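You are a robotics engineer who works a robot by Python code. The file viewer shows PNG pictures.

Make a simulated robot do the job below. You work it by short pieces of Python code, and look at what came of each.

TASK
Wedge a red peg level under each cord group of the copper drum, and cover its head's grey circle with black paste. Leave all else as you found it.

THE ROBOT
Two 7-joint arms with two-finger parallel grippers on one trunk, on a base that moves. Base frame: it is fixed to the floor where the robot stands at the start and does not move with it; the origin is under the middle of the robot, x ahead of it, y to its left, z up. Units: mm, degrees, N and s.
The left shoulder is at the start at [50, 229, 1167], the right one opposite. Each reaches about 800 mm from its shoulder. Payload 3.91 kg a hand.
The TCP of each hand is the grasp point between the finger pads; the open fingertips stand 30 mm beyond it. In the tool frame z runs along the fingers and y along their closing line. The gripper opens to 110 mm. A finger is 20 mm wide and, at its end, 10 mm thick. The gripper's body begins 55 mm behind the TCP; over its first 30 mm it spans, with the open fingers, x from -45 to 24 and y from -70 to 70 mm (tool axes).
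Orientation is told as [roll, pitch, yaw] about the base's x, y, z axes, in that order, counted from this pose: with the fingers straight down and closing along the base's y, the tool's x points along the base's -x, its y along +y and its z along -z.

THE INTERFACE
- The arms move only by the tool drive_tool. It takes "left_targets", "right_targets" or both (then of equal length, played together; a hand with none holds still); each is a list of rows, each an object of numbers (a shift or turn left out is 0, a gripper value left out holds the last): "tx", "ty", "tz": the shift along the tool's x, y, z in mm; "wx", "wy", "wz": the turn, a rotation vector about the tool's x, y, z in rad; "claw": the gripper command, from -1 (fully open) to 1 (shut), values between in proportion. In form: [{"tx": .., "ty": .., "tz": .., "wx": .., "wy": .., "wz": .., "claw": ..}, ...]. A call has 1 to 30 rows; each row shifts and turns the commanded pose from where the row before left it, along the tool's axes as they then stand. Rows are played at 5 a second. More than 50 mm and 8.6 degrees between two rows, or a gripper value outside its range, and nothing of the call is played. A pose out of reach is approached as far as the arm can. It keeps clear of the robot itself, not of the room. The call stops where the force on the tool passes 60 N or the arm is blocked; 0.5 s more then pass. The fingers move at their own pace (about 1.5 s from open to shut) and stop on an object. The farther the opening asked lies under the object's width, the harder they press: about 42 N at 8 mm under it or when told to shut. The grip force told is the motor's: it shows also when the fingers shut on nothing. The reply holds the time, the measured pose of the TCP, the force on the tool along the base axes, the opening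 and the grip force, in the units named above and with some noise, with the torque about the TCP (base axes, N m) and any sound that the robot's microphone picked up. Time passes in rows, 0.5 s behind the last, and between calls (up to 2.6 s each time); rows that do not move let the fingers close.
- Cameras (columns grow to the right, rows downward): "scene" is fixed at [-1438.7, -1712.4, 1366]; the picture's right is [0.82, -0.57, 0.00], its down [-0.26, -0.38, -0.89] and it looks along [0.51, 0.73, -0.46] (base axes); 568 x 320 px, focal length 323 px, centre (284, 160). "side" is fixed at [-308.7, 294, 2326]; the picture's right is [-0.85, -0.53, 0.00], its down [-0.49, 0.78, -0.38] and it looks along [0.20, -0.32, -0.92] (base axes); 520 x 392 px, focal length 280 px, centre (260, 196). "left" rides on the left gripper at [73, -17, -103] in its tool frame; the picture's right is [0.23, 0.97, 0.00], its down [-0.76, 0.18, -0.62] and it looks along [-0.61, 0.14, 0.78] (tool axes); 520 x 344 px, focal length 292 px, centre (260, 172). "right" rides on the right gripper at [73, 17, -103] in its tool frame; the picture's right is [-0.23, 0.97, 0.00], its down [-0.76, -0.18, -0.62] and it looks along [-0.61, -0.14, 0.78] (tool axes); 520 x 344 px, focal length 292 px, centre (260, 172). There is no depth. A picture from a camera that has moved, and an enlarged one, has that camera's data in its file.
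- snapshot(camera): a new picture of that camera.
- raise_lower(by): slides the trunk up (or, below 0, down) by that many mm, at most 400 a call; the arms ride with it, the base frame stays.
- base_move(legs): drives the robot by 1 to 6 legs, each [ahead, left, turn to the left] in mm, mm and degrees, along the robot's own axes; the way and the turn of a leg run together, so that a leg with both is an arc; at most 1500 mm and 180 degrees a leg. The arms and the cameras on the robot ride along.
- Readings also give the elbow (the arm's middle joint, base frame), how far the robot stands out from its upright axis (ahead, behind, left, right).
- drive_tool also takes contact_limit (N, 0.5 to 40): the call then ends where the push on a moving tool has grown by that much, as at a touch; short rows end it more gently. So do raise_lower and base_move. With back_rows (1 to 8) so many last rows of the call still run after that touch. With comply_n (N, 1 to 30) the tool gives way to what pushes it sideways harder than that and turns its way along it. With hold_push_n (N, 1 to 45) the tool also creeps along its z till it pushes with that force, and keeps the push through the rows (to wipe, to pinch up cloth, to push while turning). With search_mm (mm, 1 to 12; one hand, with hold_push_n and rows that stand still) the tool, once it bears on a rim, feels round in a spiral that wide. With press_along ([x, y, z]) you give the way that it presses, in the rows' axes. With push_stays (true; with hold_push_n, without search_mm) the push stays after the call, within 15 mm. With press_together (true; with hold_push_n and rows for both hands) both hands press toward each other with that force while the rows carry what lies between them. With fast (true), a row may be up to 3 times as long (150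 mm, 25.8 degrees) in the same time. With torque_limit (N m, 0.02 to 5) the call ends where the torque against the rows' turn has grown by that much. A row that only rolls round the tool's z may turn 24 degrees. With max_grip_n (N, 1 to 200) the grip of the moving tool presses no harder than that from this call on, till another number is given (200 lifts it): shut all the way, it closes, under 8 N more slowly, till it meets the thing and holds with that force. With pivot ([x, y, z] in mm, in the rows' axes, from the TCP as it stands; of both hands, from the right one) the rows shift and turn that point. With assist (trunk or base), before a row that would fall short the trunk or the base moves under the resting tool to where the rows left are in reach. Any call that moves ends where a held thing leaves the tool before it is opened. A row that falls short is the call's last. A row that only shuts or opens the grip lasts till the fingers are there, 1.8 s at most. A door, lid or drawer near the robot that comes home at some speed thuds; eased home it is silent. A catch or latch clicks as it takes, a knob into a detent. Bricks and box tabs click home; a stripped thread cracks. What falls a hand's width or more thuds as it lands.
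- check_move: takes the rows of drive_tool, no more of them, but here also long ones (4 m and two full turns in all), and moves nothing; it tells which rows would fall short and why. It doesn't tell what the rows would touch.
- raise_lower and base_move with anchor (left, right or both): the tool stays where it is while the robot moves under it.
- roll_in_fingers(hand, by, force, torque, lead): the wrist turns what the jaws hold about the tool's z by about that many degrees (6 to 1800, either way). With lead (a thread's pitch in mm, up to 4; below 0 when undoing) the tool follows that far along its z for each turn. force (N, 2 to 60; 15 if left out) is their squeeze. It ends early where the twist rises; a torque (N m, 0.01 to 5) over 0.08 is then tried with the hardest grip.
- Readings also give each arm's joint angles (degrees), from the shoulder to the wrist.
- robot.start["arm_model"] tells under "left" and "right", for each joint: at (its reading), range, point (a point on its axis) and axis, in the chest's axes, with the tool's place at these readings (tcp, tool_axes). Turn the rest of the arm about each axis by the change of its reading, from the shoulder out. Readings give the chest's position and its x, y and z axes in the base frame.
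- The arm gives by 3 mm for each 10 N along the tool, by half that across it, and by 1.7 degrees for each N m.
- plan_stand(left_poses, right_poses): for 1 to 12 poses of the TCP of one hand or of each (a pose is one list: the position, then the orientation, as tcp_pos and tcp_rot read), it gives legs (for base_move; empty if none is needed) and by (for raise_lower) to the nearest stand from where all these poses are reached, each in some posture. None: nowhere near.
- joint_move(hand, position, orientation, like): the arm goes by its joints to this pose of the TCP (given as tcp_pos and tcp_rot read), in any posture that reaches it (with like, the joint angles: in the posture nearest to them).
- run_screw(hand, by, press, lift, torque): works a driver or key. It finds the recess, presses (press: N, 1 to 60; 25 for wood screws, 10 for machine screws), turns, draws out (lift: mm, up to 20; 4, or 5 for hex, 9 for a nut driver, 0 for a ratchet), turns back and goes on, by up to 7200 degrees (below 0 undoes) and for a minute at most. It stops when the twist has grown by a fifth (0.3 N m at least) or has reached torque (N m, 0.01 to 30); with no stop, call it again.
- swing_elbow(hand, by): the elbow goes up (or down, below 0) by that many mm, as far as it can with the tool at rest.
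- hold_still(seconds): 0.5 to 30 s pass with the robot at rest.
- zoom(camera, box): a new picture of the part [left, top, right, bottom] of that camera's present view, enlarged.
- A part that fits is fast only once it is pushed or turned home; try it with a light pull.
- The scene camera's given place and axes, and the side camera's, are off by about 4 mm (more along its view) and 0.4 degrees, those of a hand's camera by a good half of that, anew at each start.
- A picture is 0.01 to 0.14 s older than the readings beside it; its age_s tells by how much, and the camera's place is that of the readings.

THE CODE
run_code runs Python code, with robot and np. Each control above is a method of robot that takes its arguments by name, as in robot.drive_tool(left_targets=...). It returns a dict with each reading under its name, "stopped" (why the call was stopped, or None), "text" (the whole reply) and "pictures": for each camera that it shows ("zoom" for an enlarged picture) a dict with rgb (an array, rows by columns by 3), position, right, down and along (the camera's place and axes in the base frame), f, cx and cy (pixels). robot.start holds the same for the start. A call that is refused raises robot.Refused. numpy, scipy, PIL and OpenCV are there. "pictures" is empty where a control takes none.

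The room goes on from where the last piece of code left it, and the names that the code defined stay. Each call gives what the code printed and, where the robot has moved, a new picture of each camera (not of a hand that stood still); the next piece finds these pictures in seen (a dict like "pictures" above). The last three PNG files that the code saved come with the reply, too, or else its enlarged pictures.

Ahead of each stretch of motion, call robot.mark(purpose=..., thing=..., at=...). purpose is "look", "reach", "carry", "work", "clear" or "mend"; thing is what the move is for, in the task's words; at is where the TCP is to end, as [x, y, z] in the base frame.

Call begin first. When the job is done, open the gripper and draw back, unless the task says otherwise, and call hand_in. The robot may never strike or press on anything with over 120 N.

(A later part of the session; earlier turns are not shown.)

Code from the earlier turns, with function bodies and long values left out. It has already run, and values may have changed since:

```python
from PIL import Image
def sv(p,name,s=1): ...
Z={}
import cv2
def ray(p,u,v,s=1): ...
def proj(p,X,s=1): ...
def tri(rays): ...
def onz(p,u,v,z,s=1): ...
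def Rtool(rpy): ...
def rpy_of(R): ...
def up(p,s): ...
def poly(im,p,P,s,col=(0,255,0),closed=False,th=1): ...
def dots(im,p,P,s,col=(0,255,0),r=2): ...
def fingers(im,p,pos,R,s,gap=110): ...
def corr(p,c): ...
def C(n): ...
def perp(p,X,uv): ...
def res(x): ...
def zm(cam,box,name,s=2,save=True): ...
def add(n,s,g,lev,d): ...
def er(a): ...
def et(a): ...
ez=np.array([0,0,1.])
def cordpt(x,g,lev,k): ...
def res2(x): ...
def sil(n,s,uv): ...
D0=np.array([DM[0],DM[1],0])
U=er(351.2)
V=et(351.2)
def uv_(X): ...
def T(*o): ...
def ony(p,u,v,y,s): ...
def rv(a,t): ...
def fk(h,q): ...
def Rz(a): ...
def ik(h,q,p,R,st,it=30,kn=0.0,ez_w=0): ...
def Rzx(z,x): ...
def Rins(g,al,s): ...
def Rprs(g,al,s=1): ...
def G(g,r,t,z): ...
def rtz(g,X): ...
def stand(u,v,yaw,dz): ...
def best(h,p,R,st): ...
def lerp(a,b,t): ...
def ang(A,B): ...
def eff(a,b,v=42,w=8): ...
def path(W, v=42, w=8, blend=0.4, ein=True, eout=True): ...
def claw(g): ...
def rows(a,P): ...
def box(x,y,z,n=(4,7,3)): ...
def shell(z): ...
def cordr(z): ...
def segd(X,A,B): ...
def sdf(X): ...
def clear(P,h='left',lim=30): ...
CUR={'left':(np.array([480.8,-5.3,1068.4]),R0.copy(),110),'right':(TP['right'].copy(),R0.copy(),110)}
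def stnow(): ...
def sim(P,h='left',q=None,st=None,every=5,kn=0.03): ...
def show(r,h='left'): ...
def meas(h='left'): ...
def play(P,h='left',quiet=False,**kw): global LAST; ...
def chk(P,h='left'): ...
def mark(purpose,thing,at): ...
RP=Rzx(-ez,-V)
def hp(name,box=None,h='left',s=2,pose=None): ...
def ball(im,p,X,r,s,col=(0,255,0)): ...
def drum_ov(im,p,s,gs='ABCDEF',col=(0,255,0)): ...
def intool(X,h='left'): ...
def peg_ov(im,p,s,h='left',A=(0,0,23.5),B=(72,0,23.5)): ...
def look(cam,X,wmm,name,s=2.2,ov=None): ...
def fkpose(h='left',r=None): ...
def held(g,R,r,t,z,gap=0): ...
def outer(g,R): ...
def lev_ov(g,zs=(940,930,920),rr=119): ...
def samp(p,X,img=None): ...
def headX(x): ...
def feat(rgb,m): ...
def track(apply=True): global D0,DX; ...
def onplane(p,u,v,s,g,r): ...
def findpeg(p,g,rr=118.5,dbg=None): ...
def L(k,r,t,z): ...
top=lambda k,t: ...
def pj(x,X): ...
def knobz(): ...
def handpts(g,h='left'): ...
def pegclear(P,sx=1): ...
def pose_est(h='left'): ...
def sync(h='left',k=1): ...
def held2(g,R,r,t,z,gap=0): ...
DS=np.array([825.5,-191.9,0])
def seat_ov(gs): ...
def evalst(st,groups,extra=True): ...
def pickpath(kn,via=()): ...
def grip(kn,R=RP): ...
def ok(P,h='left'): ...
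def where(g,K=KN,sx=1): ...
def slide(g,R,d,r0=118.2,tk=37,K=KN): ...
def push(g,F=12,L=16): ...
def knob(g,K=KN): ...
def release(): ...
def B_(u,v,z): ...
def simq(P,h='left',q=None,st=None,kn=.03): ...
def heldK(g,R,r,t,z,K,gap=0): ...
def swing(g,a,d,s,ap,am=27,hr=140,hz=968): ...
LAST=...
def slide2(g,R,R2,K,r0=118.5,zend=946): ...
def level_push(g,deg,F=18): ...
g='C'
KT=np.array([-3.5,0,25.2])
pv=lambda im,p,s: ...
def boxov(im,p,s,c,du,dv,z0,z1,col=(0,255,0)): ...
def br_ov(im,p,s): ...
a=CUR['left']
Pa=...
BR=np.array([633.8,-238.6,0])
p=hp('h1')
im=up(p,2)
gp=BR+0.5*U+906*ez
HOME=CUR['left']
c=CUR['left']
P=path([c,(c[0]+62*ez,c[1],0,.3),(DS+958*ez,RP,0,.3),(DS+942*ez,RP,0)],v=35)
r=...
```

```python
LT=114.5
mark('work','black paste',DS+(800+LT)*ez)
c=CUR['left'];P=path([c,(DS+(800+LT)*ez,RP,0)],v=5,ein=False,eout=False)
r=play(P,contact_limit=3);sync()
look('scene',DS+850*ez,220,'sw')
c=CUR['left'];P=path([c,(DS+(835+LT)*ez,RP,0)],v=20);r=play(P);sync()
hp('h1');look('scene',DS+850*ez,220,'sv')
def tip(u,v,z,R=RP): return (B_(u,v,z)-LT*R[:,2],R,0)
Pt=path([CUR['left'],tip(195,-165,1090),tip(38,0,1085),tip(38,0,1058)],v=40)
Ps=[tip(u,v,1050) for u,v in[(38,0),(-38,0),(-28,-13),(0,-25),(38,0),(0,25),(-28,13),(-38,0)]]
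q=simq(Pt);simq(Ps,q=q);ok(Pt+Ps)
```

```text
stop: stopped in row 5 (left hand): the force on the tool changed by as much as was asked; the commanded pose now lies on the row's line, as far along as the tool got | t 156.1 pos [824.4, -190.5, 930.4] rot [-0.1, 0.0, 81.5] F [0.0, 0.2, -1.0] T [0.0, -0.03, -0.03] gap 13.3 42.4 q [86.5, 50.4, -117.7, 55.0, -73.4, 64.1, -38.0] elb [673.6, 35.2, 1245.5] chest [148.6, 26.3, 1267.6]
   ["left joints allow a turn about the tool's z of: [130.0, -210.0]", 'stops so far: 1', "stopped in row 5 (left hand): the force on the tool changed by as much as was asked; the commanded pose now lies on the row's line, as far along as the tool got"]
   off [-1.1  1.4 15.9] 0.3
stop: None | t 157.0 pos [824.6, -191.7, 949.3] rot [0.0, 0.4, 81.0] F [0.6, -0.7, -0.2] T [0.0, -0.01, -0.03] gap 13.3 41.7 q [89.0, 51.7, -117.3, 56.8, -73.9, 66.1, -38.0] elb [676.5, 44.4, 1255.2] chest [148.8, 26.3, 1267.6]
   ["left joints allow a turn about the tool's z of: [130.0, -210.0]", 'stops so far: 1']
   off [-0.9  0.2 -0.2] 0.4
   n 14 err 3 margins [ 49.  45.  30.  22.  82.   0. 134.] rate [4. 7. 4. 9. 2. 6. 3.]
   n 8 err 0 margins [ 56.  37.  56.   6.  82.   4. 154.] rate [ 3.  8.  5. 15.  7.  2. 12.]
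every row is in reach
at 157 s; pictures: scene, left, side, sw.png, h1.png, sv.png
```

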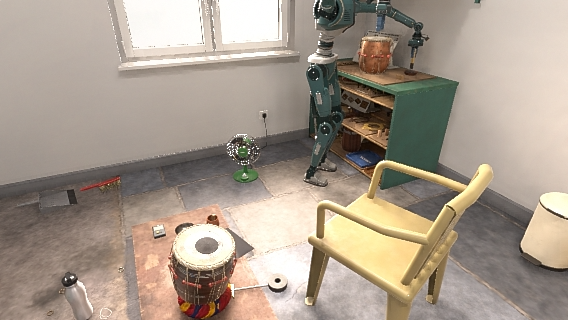

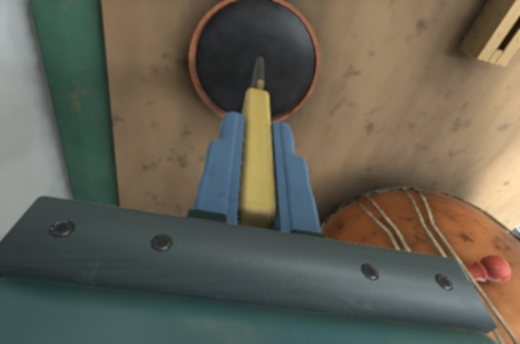

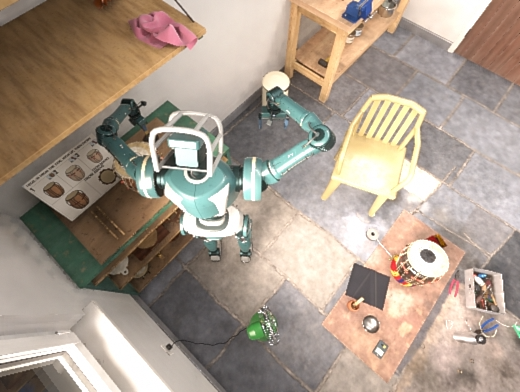

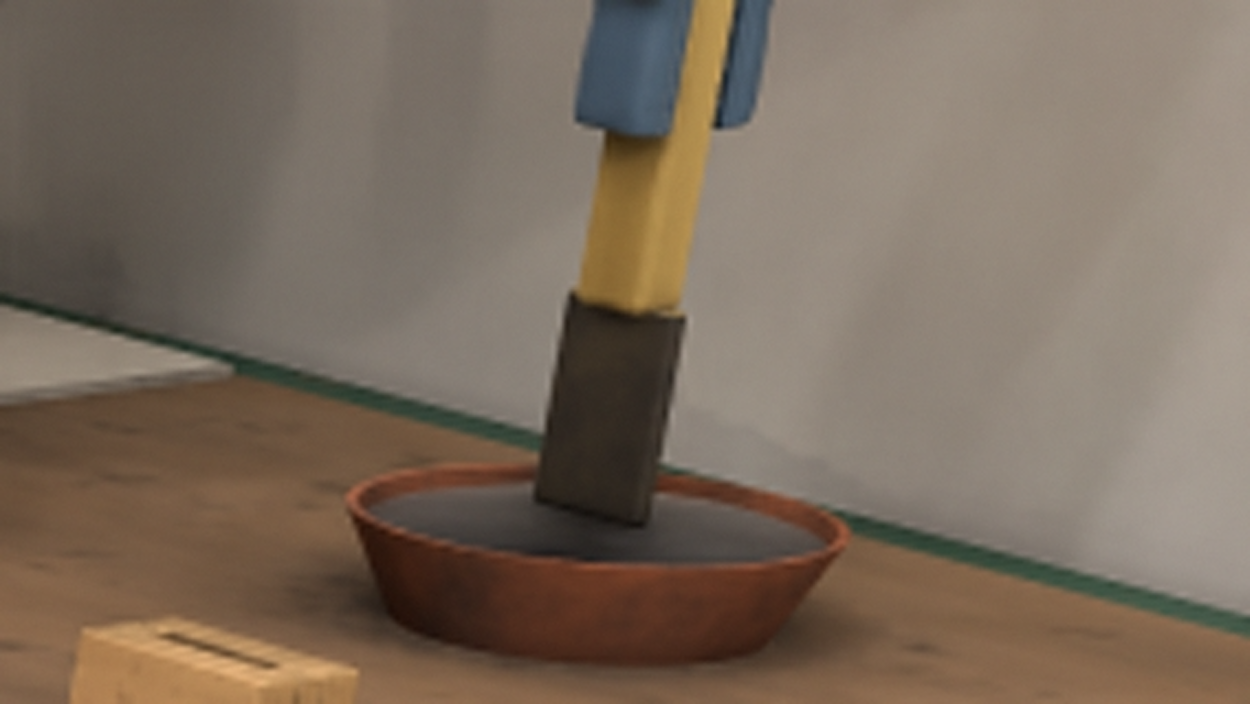

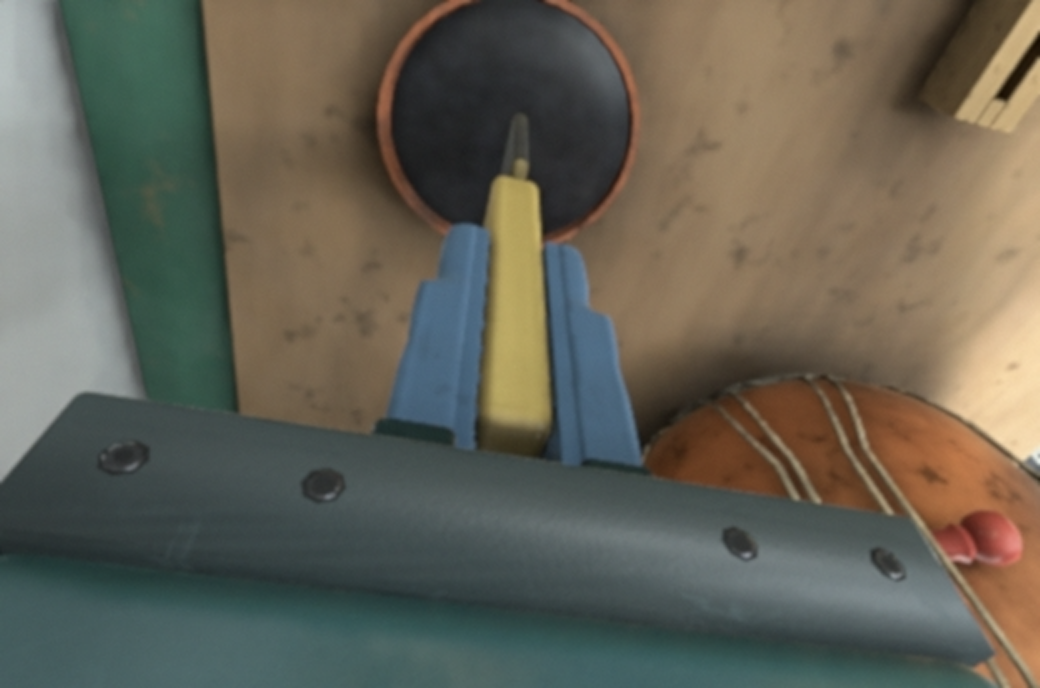

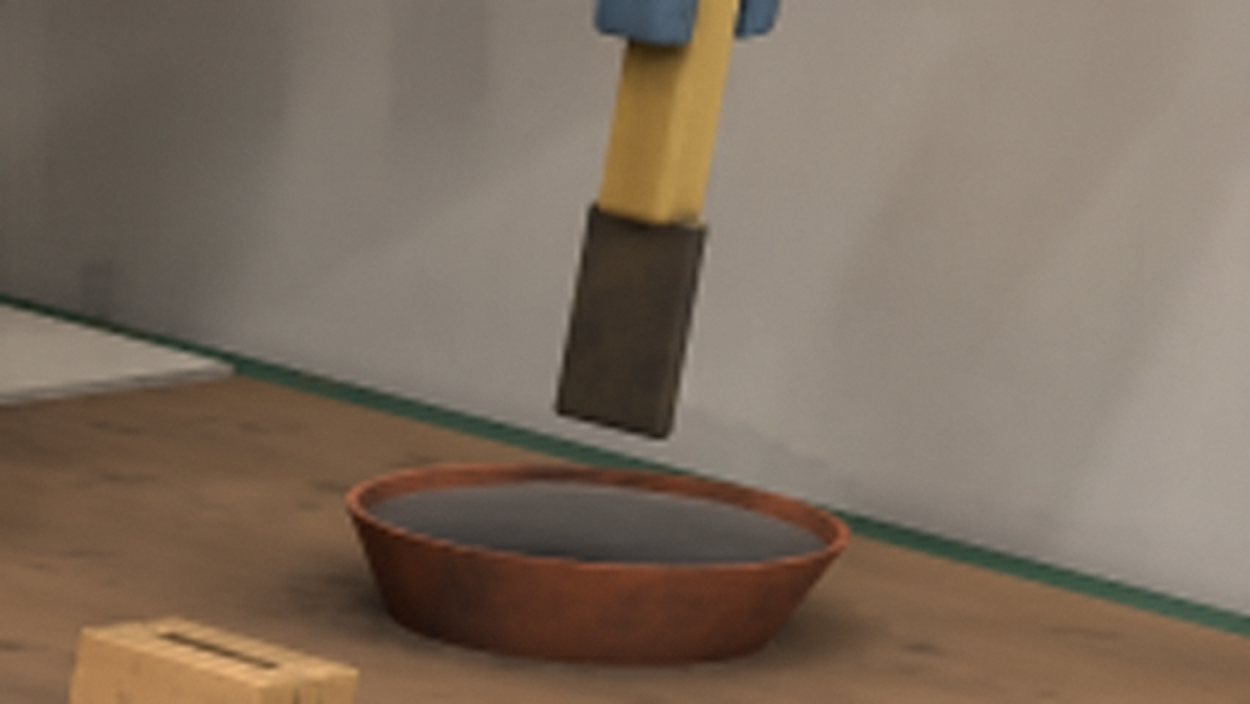

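```python
mark('carry','black paste',tip(35,0,1051)[0])
Pt=path([CUR['left'],tip(190,-160,1085),tip(35,0,1082),tip(35,0,1060)],v=40)
def tipnow(): pm,Rm=pose_est();return uv_(pm+LT*Rm[:,2])
if ok(Pt):
    r=play(Pt);sync();print(tipnow())
    mark('work','grey circle',tip(-35,0,1051)[0])
    r=play(path([CUR['left'],tip(35,0,1056),tip(35,0,1044)],v=2.5,ein=False,eout=False),contact_limit=2);sync();print(tipnow())
def headview(n,name,W=60):
    uu,vv=np.meshgrid(np.arange(W,-W,-.125),np.arange(W,-W,-.125),indexing='ij')
    I=np.clip(samp(C(n),D0+uu[...,None]*U+vv[...,None]*V+1051*ez),0,255).astype(np.uint8);J=I.copy()
    cv2.circle(J,(W*8,W*8),320,(0,255,0),1,cv2.LINE_AA);Image.fromarray(J).save(name+'.png');return I
hp('h1',[130,0,390,172]);headview('h1','hv');look('scene',D0+1070*ez,220,'sv')
```

```text
every row is in reach
stop: None | t 160.4 pos [673.5, 17.4, 1174.9] rot [0.2, -0.2, 81.0] F [-0.6, -0.8, -1.0] T [0.01, 0.01, -0.01] gap 13.3 41.8 q [116.1, 101.0, -92.5, 122.3, -81.2, 112.4, -16.7] elb [616.7, 289.0, 1248.4] chest [148.8, 26.3, 1267.5]
   ["left joints allow a turn about the tool's z of: [150.0, -180.0]", 'stops so far: 1']
   off [-1.3 -1.   0.4] 0.3
[  33.6   -0.6 1060.5]
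stop: stopped in row 6 (left hand): the force on the tool changed by as much as was asked; the commanded pose now lies on the row's line, as far along as the tool got | t 162.2 pos [677.0, 18.8, 1165.2] rot [-0.2, 0.0, 81.2] F [0.3, 0.9, 0.0] T [0.02, -0.01, -0.02] gap 13.3 41.6 q [115.0, 101.8, -93.2, 122.4, -82.6, 110.6, -17.4] elb [614.1, 291.9, 1248.4] chest [148.7, 26.3, 1267.5]
   ["left joints allow a turn about the tool's z of: [150.0, -190.0]", 'stops so far: 1', "stopped in row 6 (left hand): the force on the tool changed by as much as was asked; the commanded pose now lies on the row's line, as far along as the tool got"]
   off [2.2 0.4 6.7] 0.2
[  37.6    0.4 1051.2]
at 162 s; pictures: scene, left, side, h1.png, hv.png, sv.png
```

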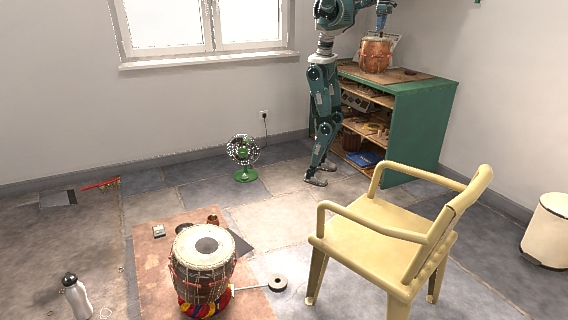

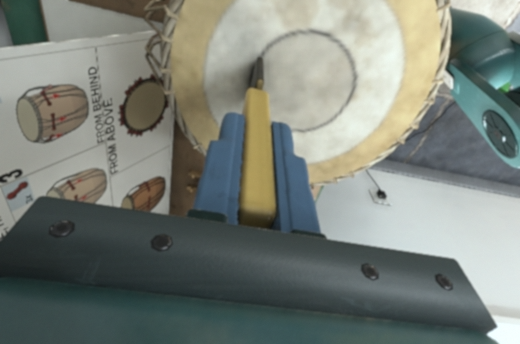

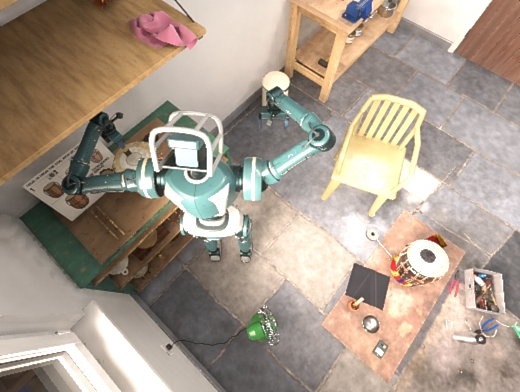

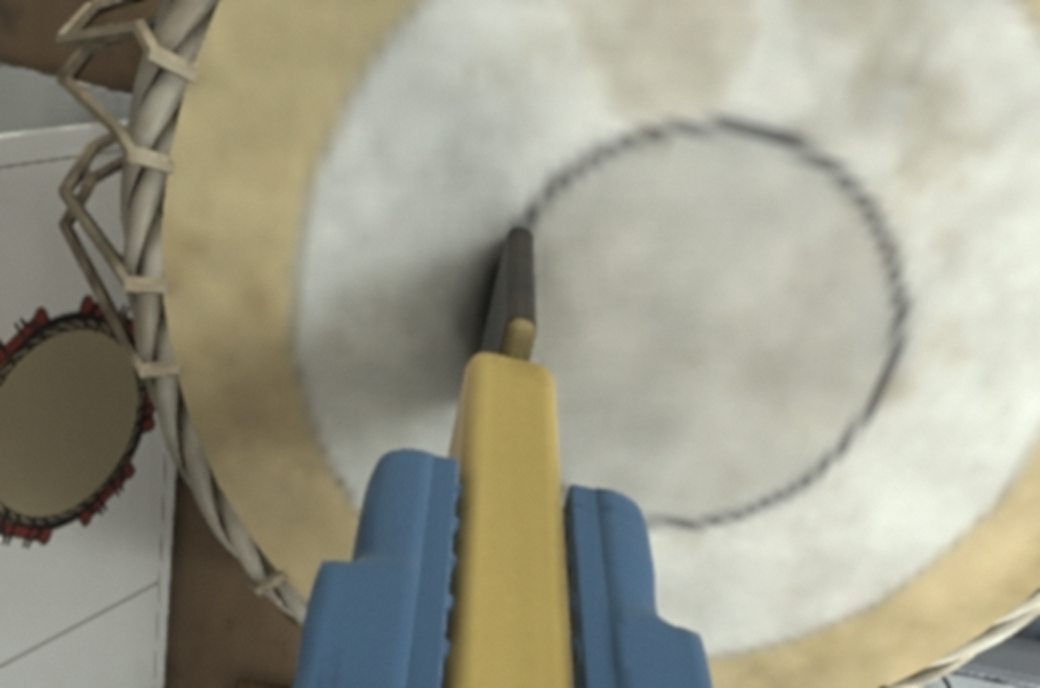

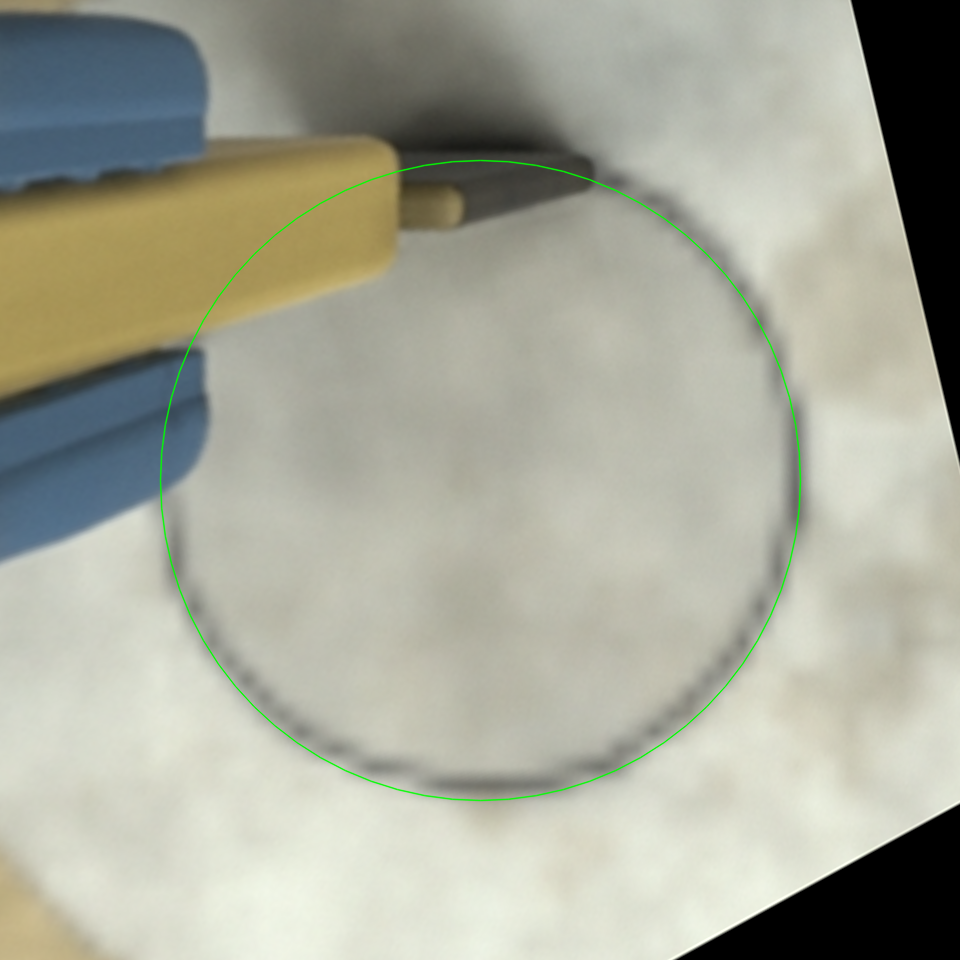

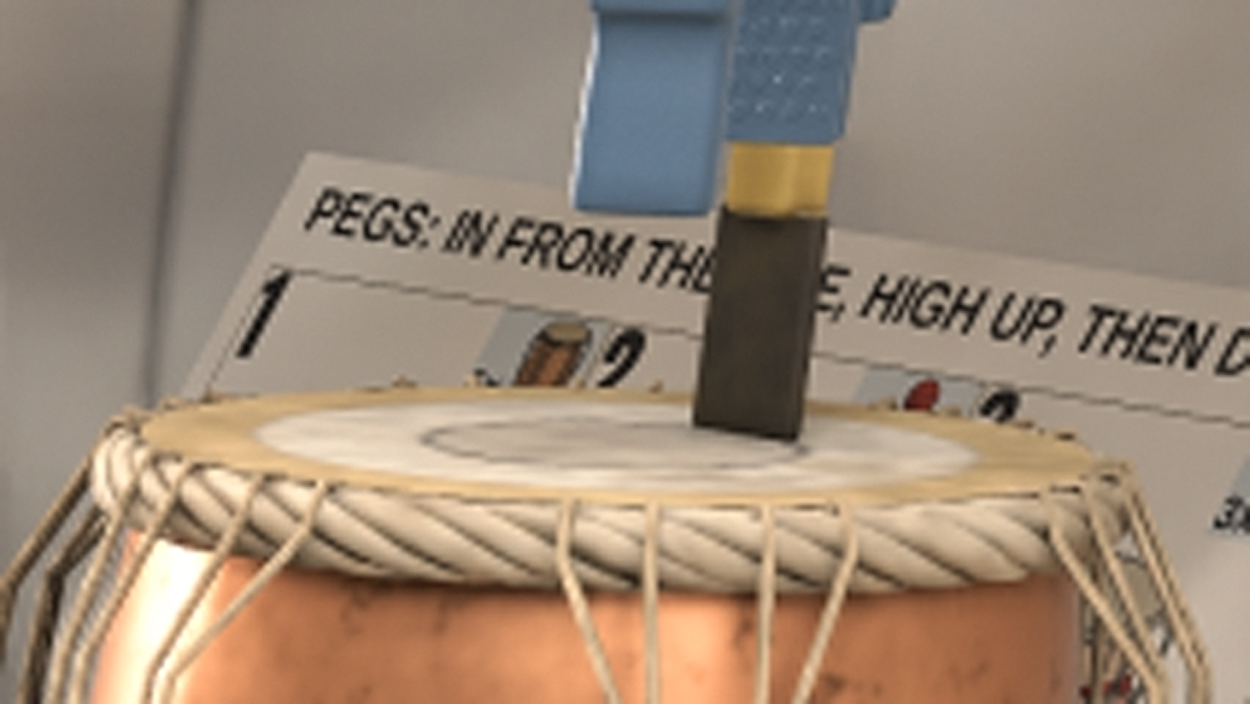

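```python
def stroke(pts,F=3,v=6,lead=2):
    global LAST
    c=CUR['left'];z=c[0][2];pts=[np.r_[B_(u,v_,0)[:2],z]-np.r_[(LT*c[1][:,2])[:2],0] for u,v_ in pts];X=np.array([c[0]]+pts)
    s=np.r_[0,np.cumsum(np.linalg.norm(np.diff(X,axis=0),axis=1))];n=int(np.ceil(s[-1]/v));ss=np.linspace(0,s[-1],n+1)[1:]
    P=[c]*lead+[(np.array([np.interp(t,s,X[:,k]) for k in range(3)]),c[1],0) for t in ss]
    assert len(P)<=30 and ok(P)
    r=play(P,hold_push_n=F);print('   tip',tipnow());return r
r=stroke([(30,0),(-36,0)]);track()
hp('h1',[130,0,390,172]);headview('h1','hv');look('scene',D0+1070*ez,220,'sv')
```

```text
every row is in reach
stop: None | t 165.7 pos [603.2, 28.3, 1166.0] rot [-0.2, 0.1, 81.2] F [0.8, -0.7, 3.0] T [-0.05, -0.14, -0.04] gap 13.3 42.1 q [115.0, 105.8, -89.0, 137.4, -75.8, 111.6, -5.3] elb [602.5, 306.1, 1240.5] chest [148.7, 26.1, 1267.5]
   ["left joints allow a turn about the tool's z of: [160.0, -180.0]", 'stops so far: 1']
   off [-1.1 -1.   0.3] 0.1
   tip [ -36.    -1.  1051.6]
drum dx,dy,dyaw [0.26, -0.37, 0.15] seen 0.56 corr 0.73
at 166 s; pictures: scene, left, side, h1.png, hv.png, sv.png
```

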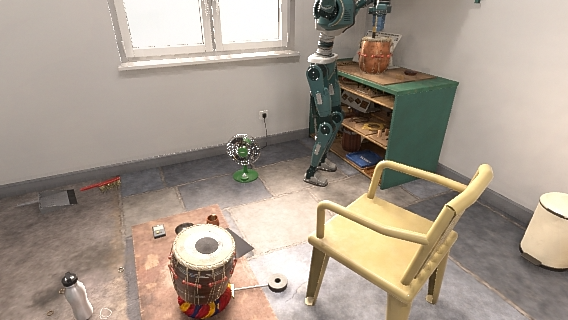

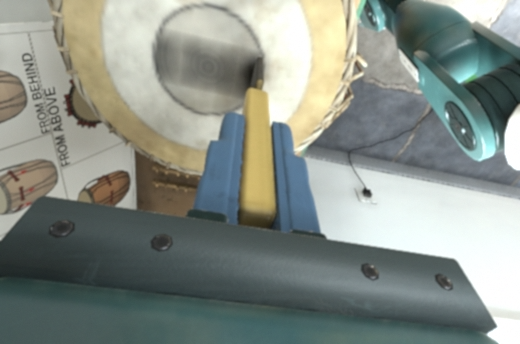

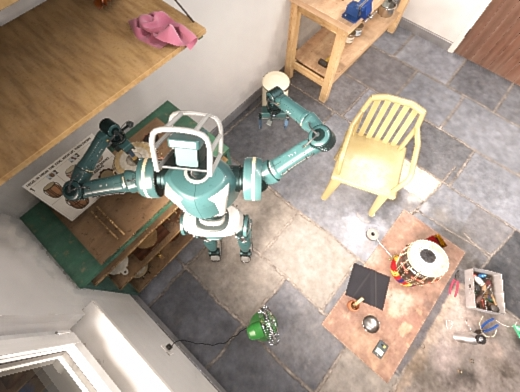

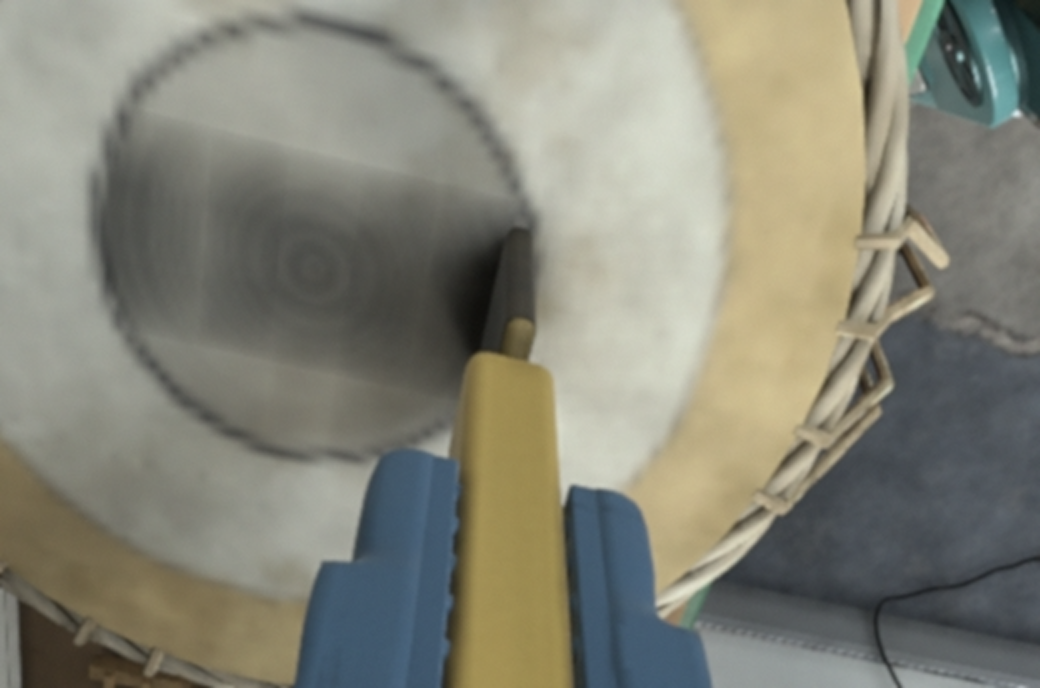

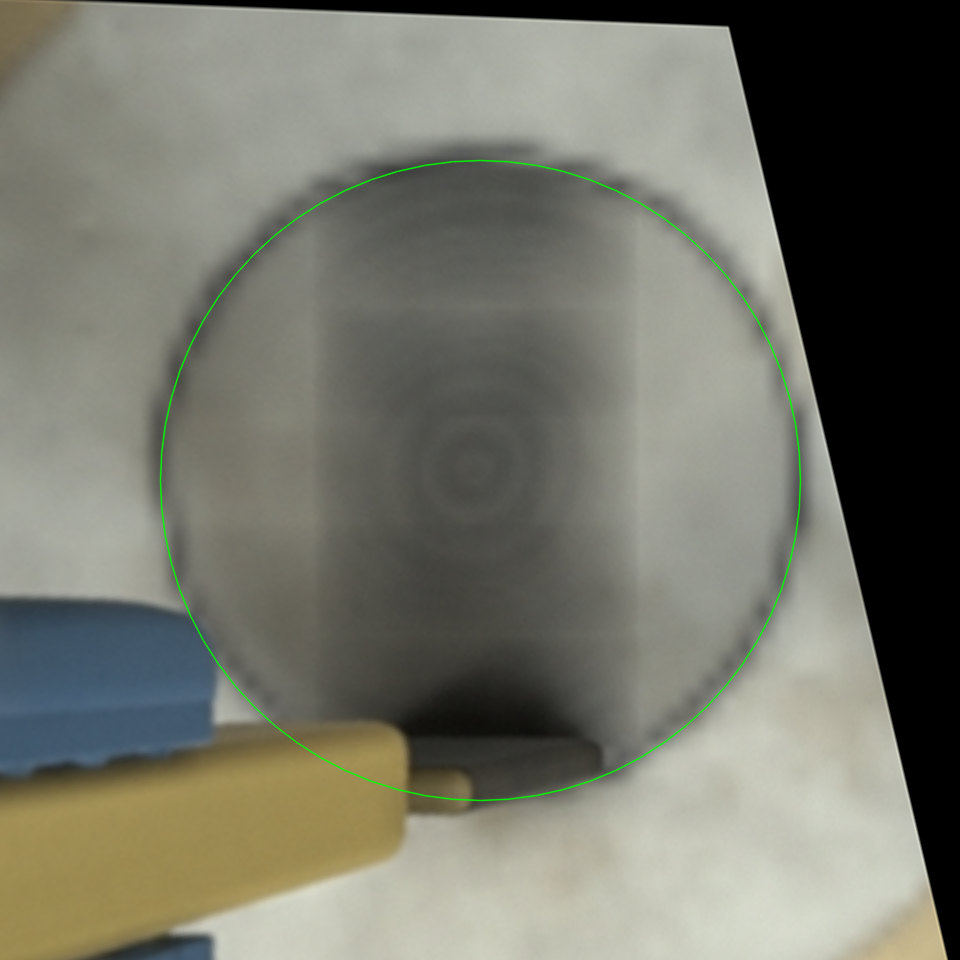

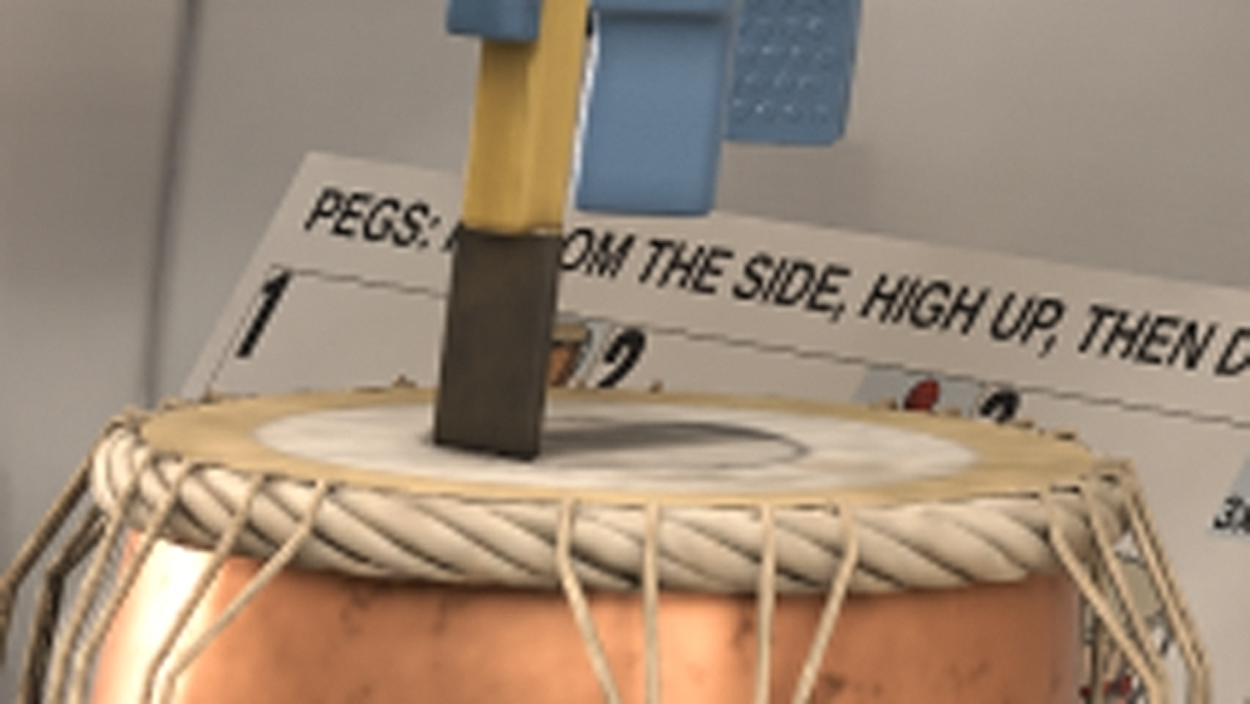

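```python
def arc(sg,u0,u1,Rr=43): return [(u,sg*(np.sqrt(Rr*Rr-u*u)-15)) for u in np.linspace(u0,u1,21)]
sync(k=.5);CUR['left']=(CUR['left'][0],lerp(CUR['left'],(D0,RP,0),.5)[1],0)
r=stroke(arc(-1,-36,37)+arc(1,37,-37),F=4,v=7,lead=0)
hp('h1',[130,0,390,172]);I=headview('h1','hv');look('scene',D0+1070*ez,220,'sv')
print(I[480,160:801:40].mean(1).round())
```

```text
every row is in reach
stop: None | t 171.9 pos [604.6, 38.2, 1165.9] rot [-0.3, -0.2, 81.4] F [0.7, 0.5, 3.0] T [0.03, -0.07, 0.03] gap 13.3 42.4 q [109.8, 107.4, -84.1, 137.9, -75.3, 110.9, -6.6] elb [594.1, 318.0, 1245.9] chest [148.6, 26.3, 1267.5]
   ["left joints allow a turn about the tool's z of: [160.0, -180.0]", 'stops so far: 1']
   off [0.1 1.9 0. ] 0.4
   tip [ -36.9    8.2 1051.5]
[64. 56. 59. 72. 77. 74. 78. 80. 80. 87. 84. 88. 95. 81. 66. 73.  0.]
at 172 s; pictures: scene, left, side, h1.png, hv.png, sv.png
```

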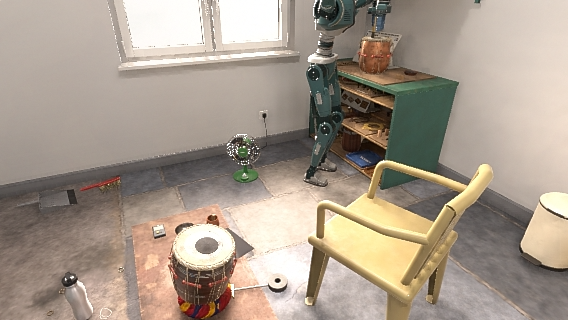

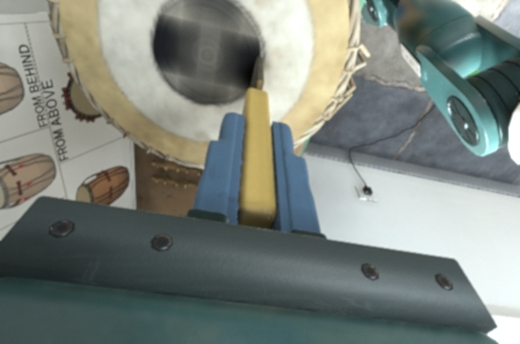

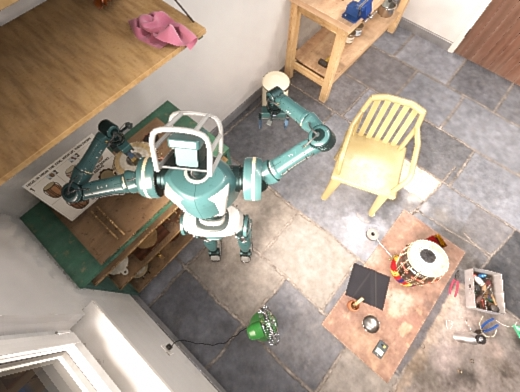

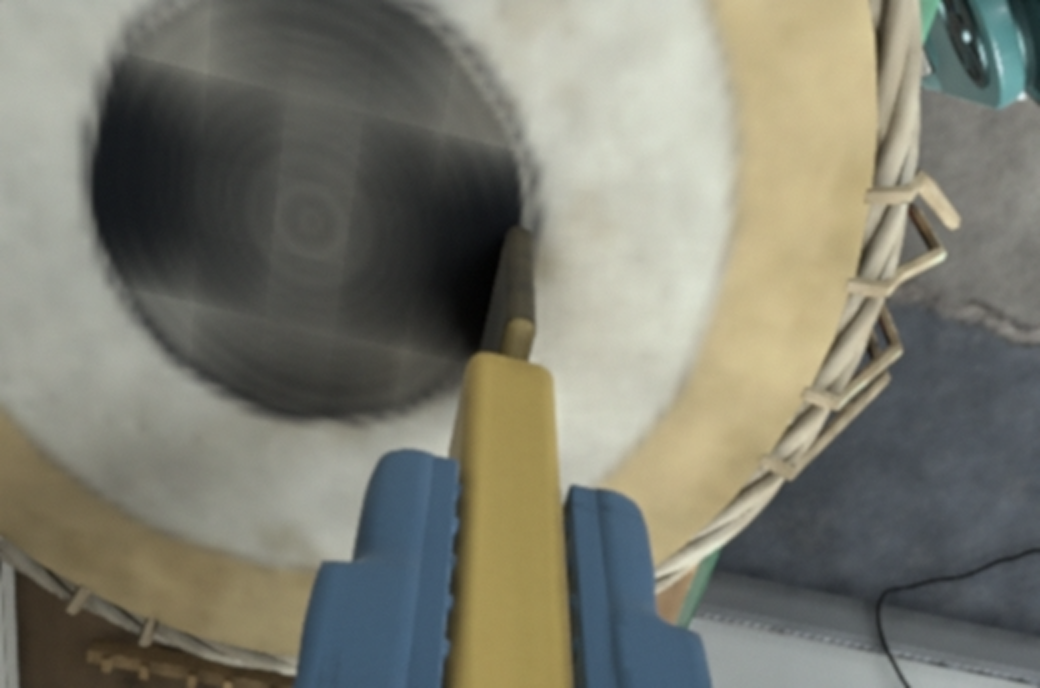

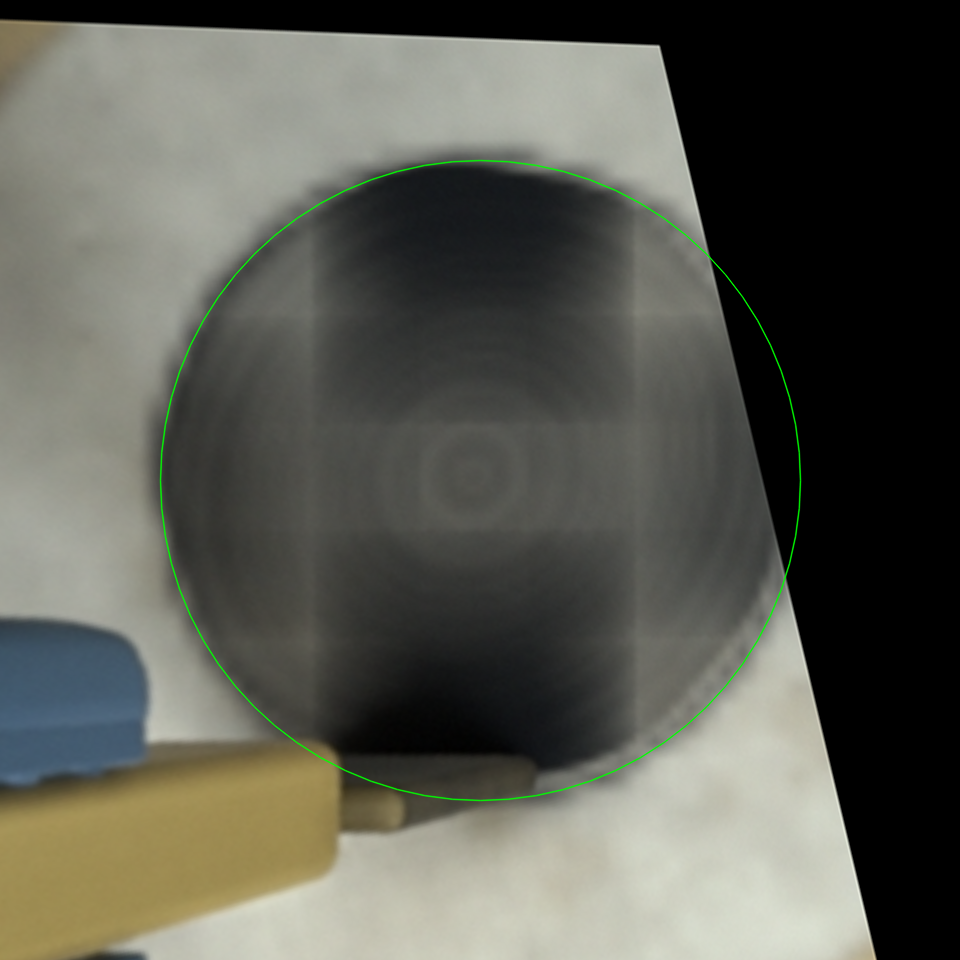

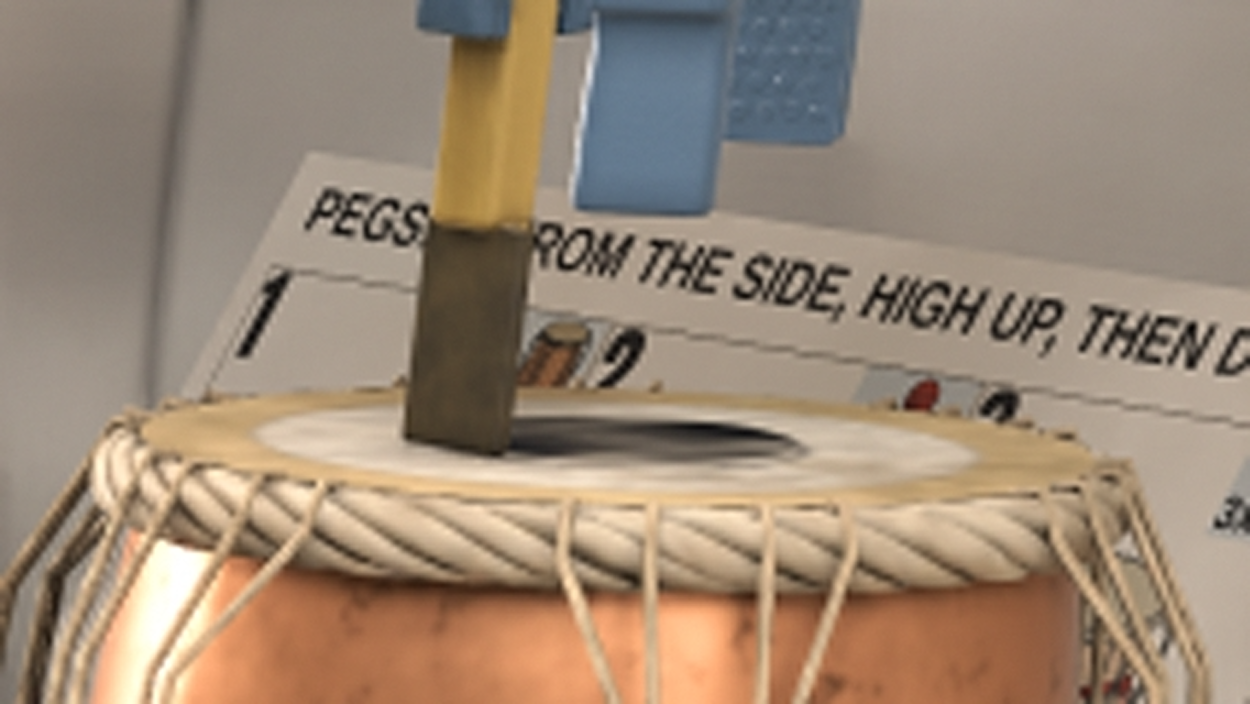

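```python
def blade():
    p=look('scene',D0+1070*ez,220,'sv');pm,Rm=pose_est();X=np.array([[pm+Rm@np.array([x,2,z]) for x in np.linspace(-8,8,9)] for z in np.linspace(85,108,12)])
    print('blade',samp(p,X).reshape(-1,3).mean(0))
def cells(I):
    for u in(33.3,20,6.7,-6.7,-20,-33.3):
        print(' '.join('%4d'%I[int(480-8*u*.94)-4:int(480-8*u*.94)+4,int(475-8*v*.94)-4:int(475-8*v*.94)+4].mean() if np.hypot(u,v)<40 else '    ' for v in(33.3,20,6.7,-6.7,-20,-33.3)))
blade();sync(k=.5);CUR['left']=(CUR['left'][0],lerp(CUR['left'],(D0,RP,0),.5)[1],0)
r=stroke([(-32,13.5),(27,13.5),(31,8),(31,-8),(27,-13.5),(-32,-13.5),(-36,-9)],F=4,v=6,lead=0);blade()
r=stroke(arc(-1,-36,37,44)+arc(1,37,-37,44),F=4,v=7,lead=0);blade()
hp('h1',[110,0,370,172]);I=headview('h1','hv');cells(I)
```

```text
blade [78.1 65.7 47.8]
every row is in reach
stop: None | t 177.7 pos [602.4, 20.1, 1166.2] rot [-0.2, 0.2, 81.3] F [0.5, -1.5, 3.5] T [-0.05, -0.04, 0.0] gap 13.3 42.0 q [105.8, 103.9, -81.9, 137.0, -75.1, 108.5, -4.3] elb [606.9, 301.5, 1258.5] chest [148.4, 26.3, 1267.5]
   ["left joints allow a turn about the tool's z of: [170.0, -170.0]", 'stops so far: 1']
   off [-0.6 -0.2  0.3] 0.3
   tip [ -36.    -9.9 1051.5]
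blade [78.9 66.2 48. ]
every row is in reach
stop: None | t 183.7 pos [604.2, 38.7, 1165.9] rot [-0.3, -0.3, 81.2] F [1.4, 0.8, 4.3] T [0.05, -0.12, 0.03] gap 13.3 42.4 q [101.6, 108.3, -77.3, 137.8, -74.7, 108.5, -7.8] elb [588.7, 321.2, 1252.8] chest [148.6, 26.3, 1267.5]
   ["left joints allow a turn about the tool's z of: [160.0, -180.0]", 'stops so far: 1']
   off [-0.5  0.6 -0. ] 0.3
   tip [ -36.8    9.7 1051.5]
blade [78.4 66.1 47.9]
       41   26   27   44     
  42   53   41   42   58    0
  25   38   28   29   45   28
  23   36   28   29   39   27
  33   41   34   33   52   41
       18    5   21   47
at 184 s; pictures: scene, side, sv.png, h1.png, hv.png
```

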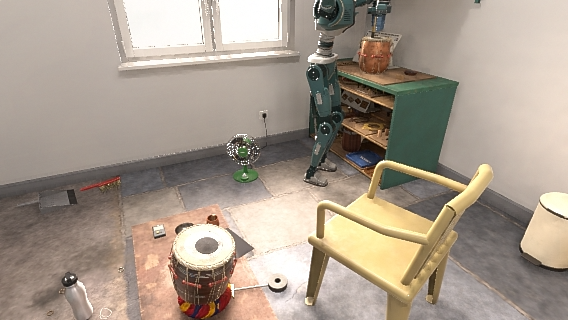

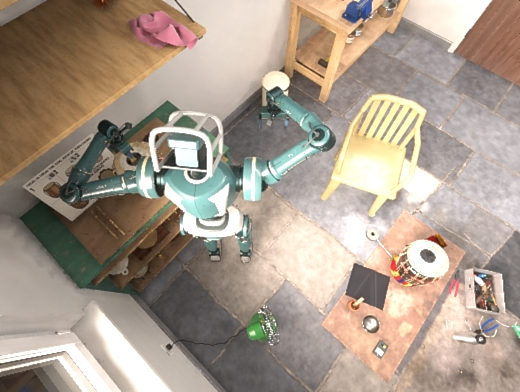

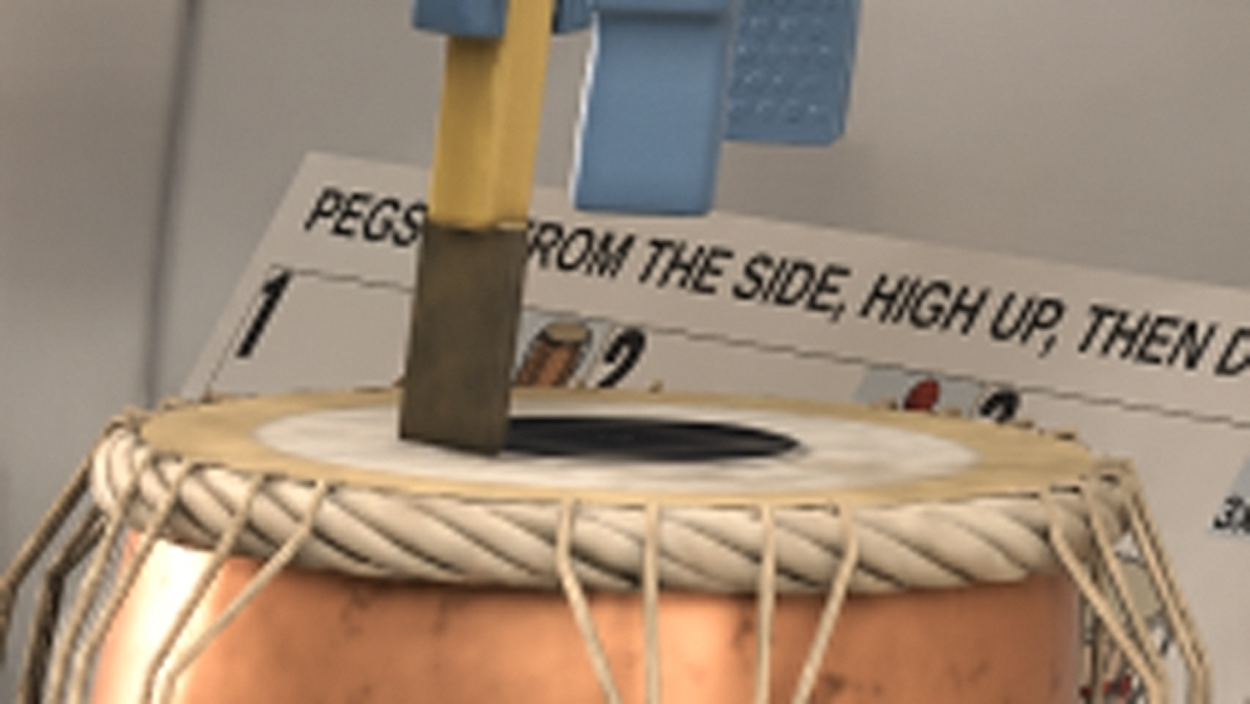

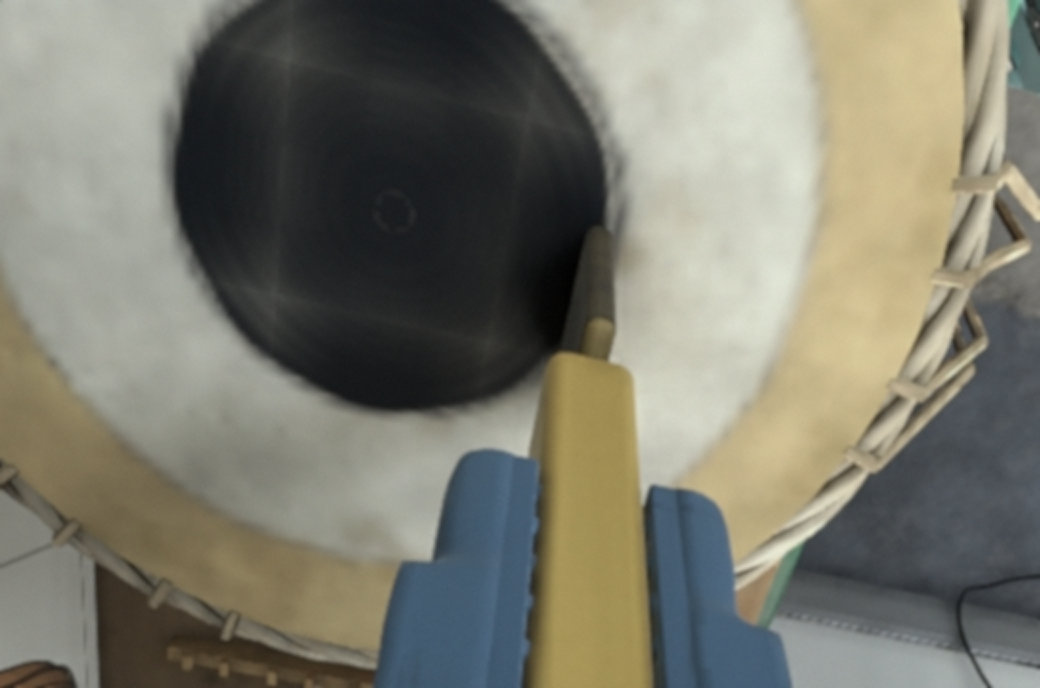

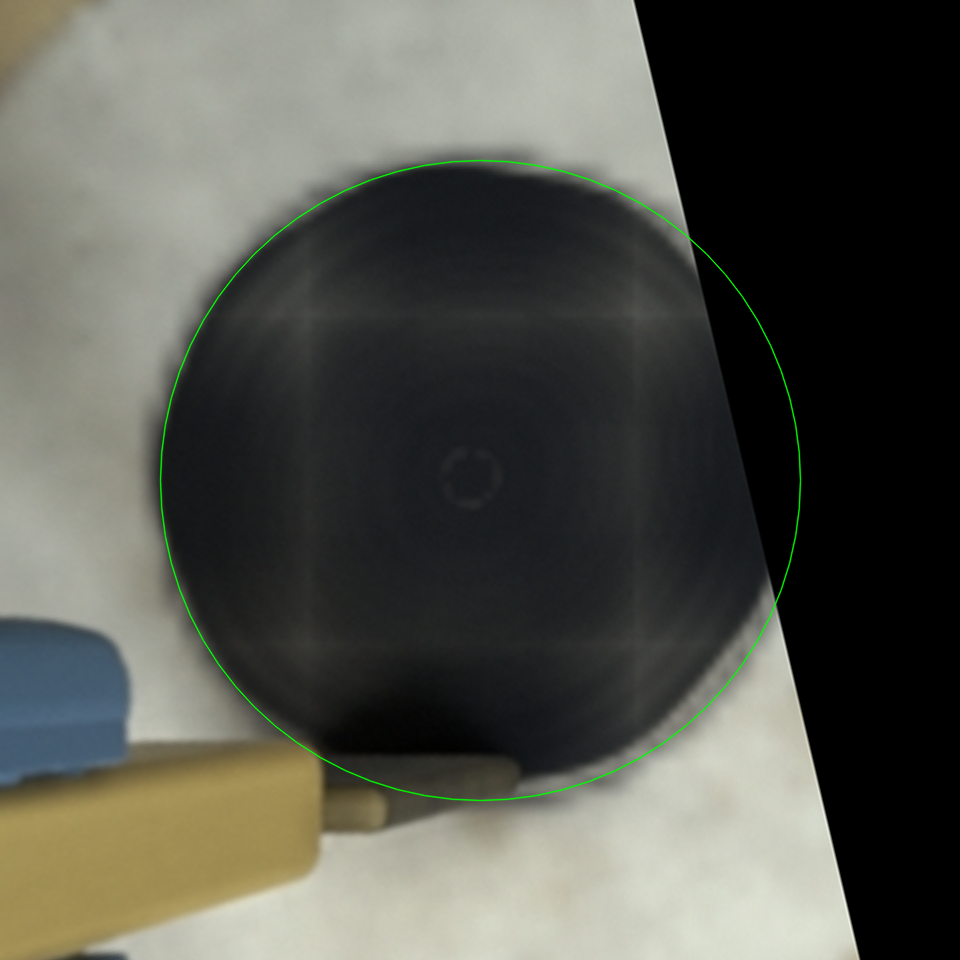

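```python
sync(k=.5);CUR['left']=(CUR['left'][0],lerp(CUR['left'],(D0,RP,0),.5)[1],0)
r=stroke([(-26,18),(20.5,20),(20.5,-20),(-20,-20),(-20,18)],F=4,v=6.3,lead=0);blade()
hp('h1',[130,0,390,172]);I=headview('h1','hv');cells(I)
```

```text
every row is in reach
stop: None | t 189.9 pos [621.6, 44.2, 1164.8] rot [-0.1, 0.1, 81.1] F [-0.5, -0.9, 3.6] T [-0.04, 0.02, 0.01] gap 13.3 42.5 q [98.0, 109.6, -75.3, 134.6, -75.9, 107.4, -12.7] elb [582.4, 328.2, 1259.1] chest [148.4, 26.3, 1267.5]
   ["left joints allow a turn about the tool's z of: [160.0, -180.0]", 'stops so far: 1']
   off [-1.3 -0.3 -1.2] 0.2
   tip [ -20.9   17.  1050.9]
blade [75.4 63.7 46.3]
       46   28   30   49     
  41   53   43   43   53    0
  23   37   28   26   41    0
  22   27   21   26   42   36
 125   41   47   46   69   54
       49   35   38   52
at 190 s; pictures: scene, left, side, sv.png, h1.png, hv.png
```

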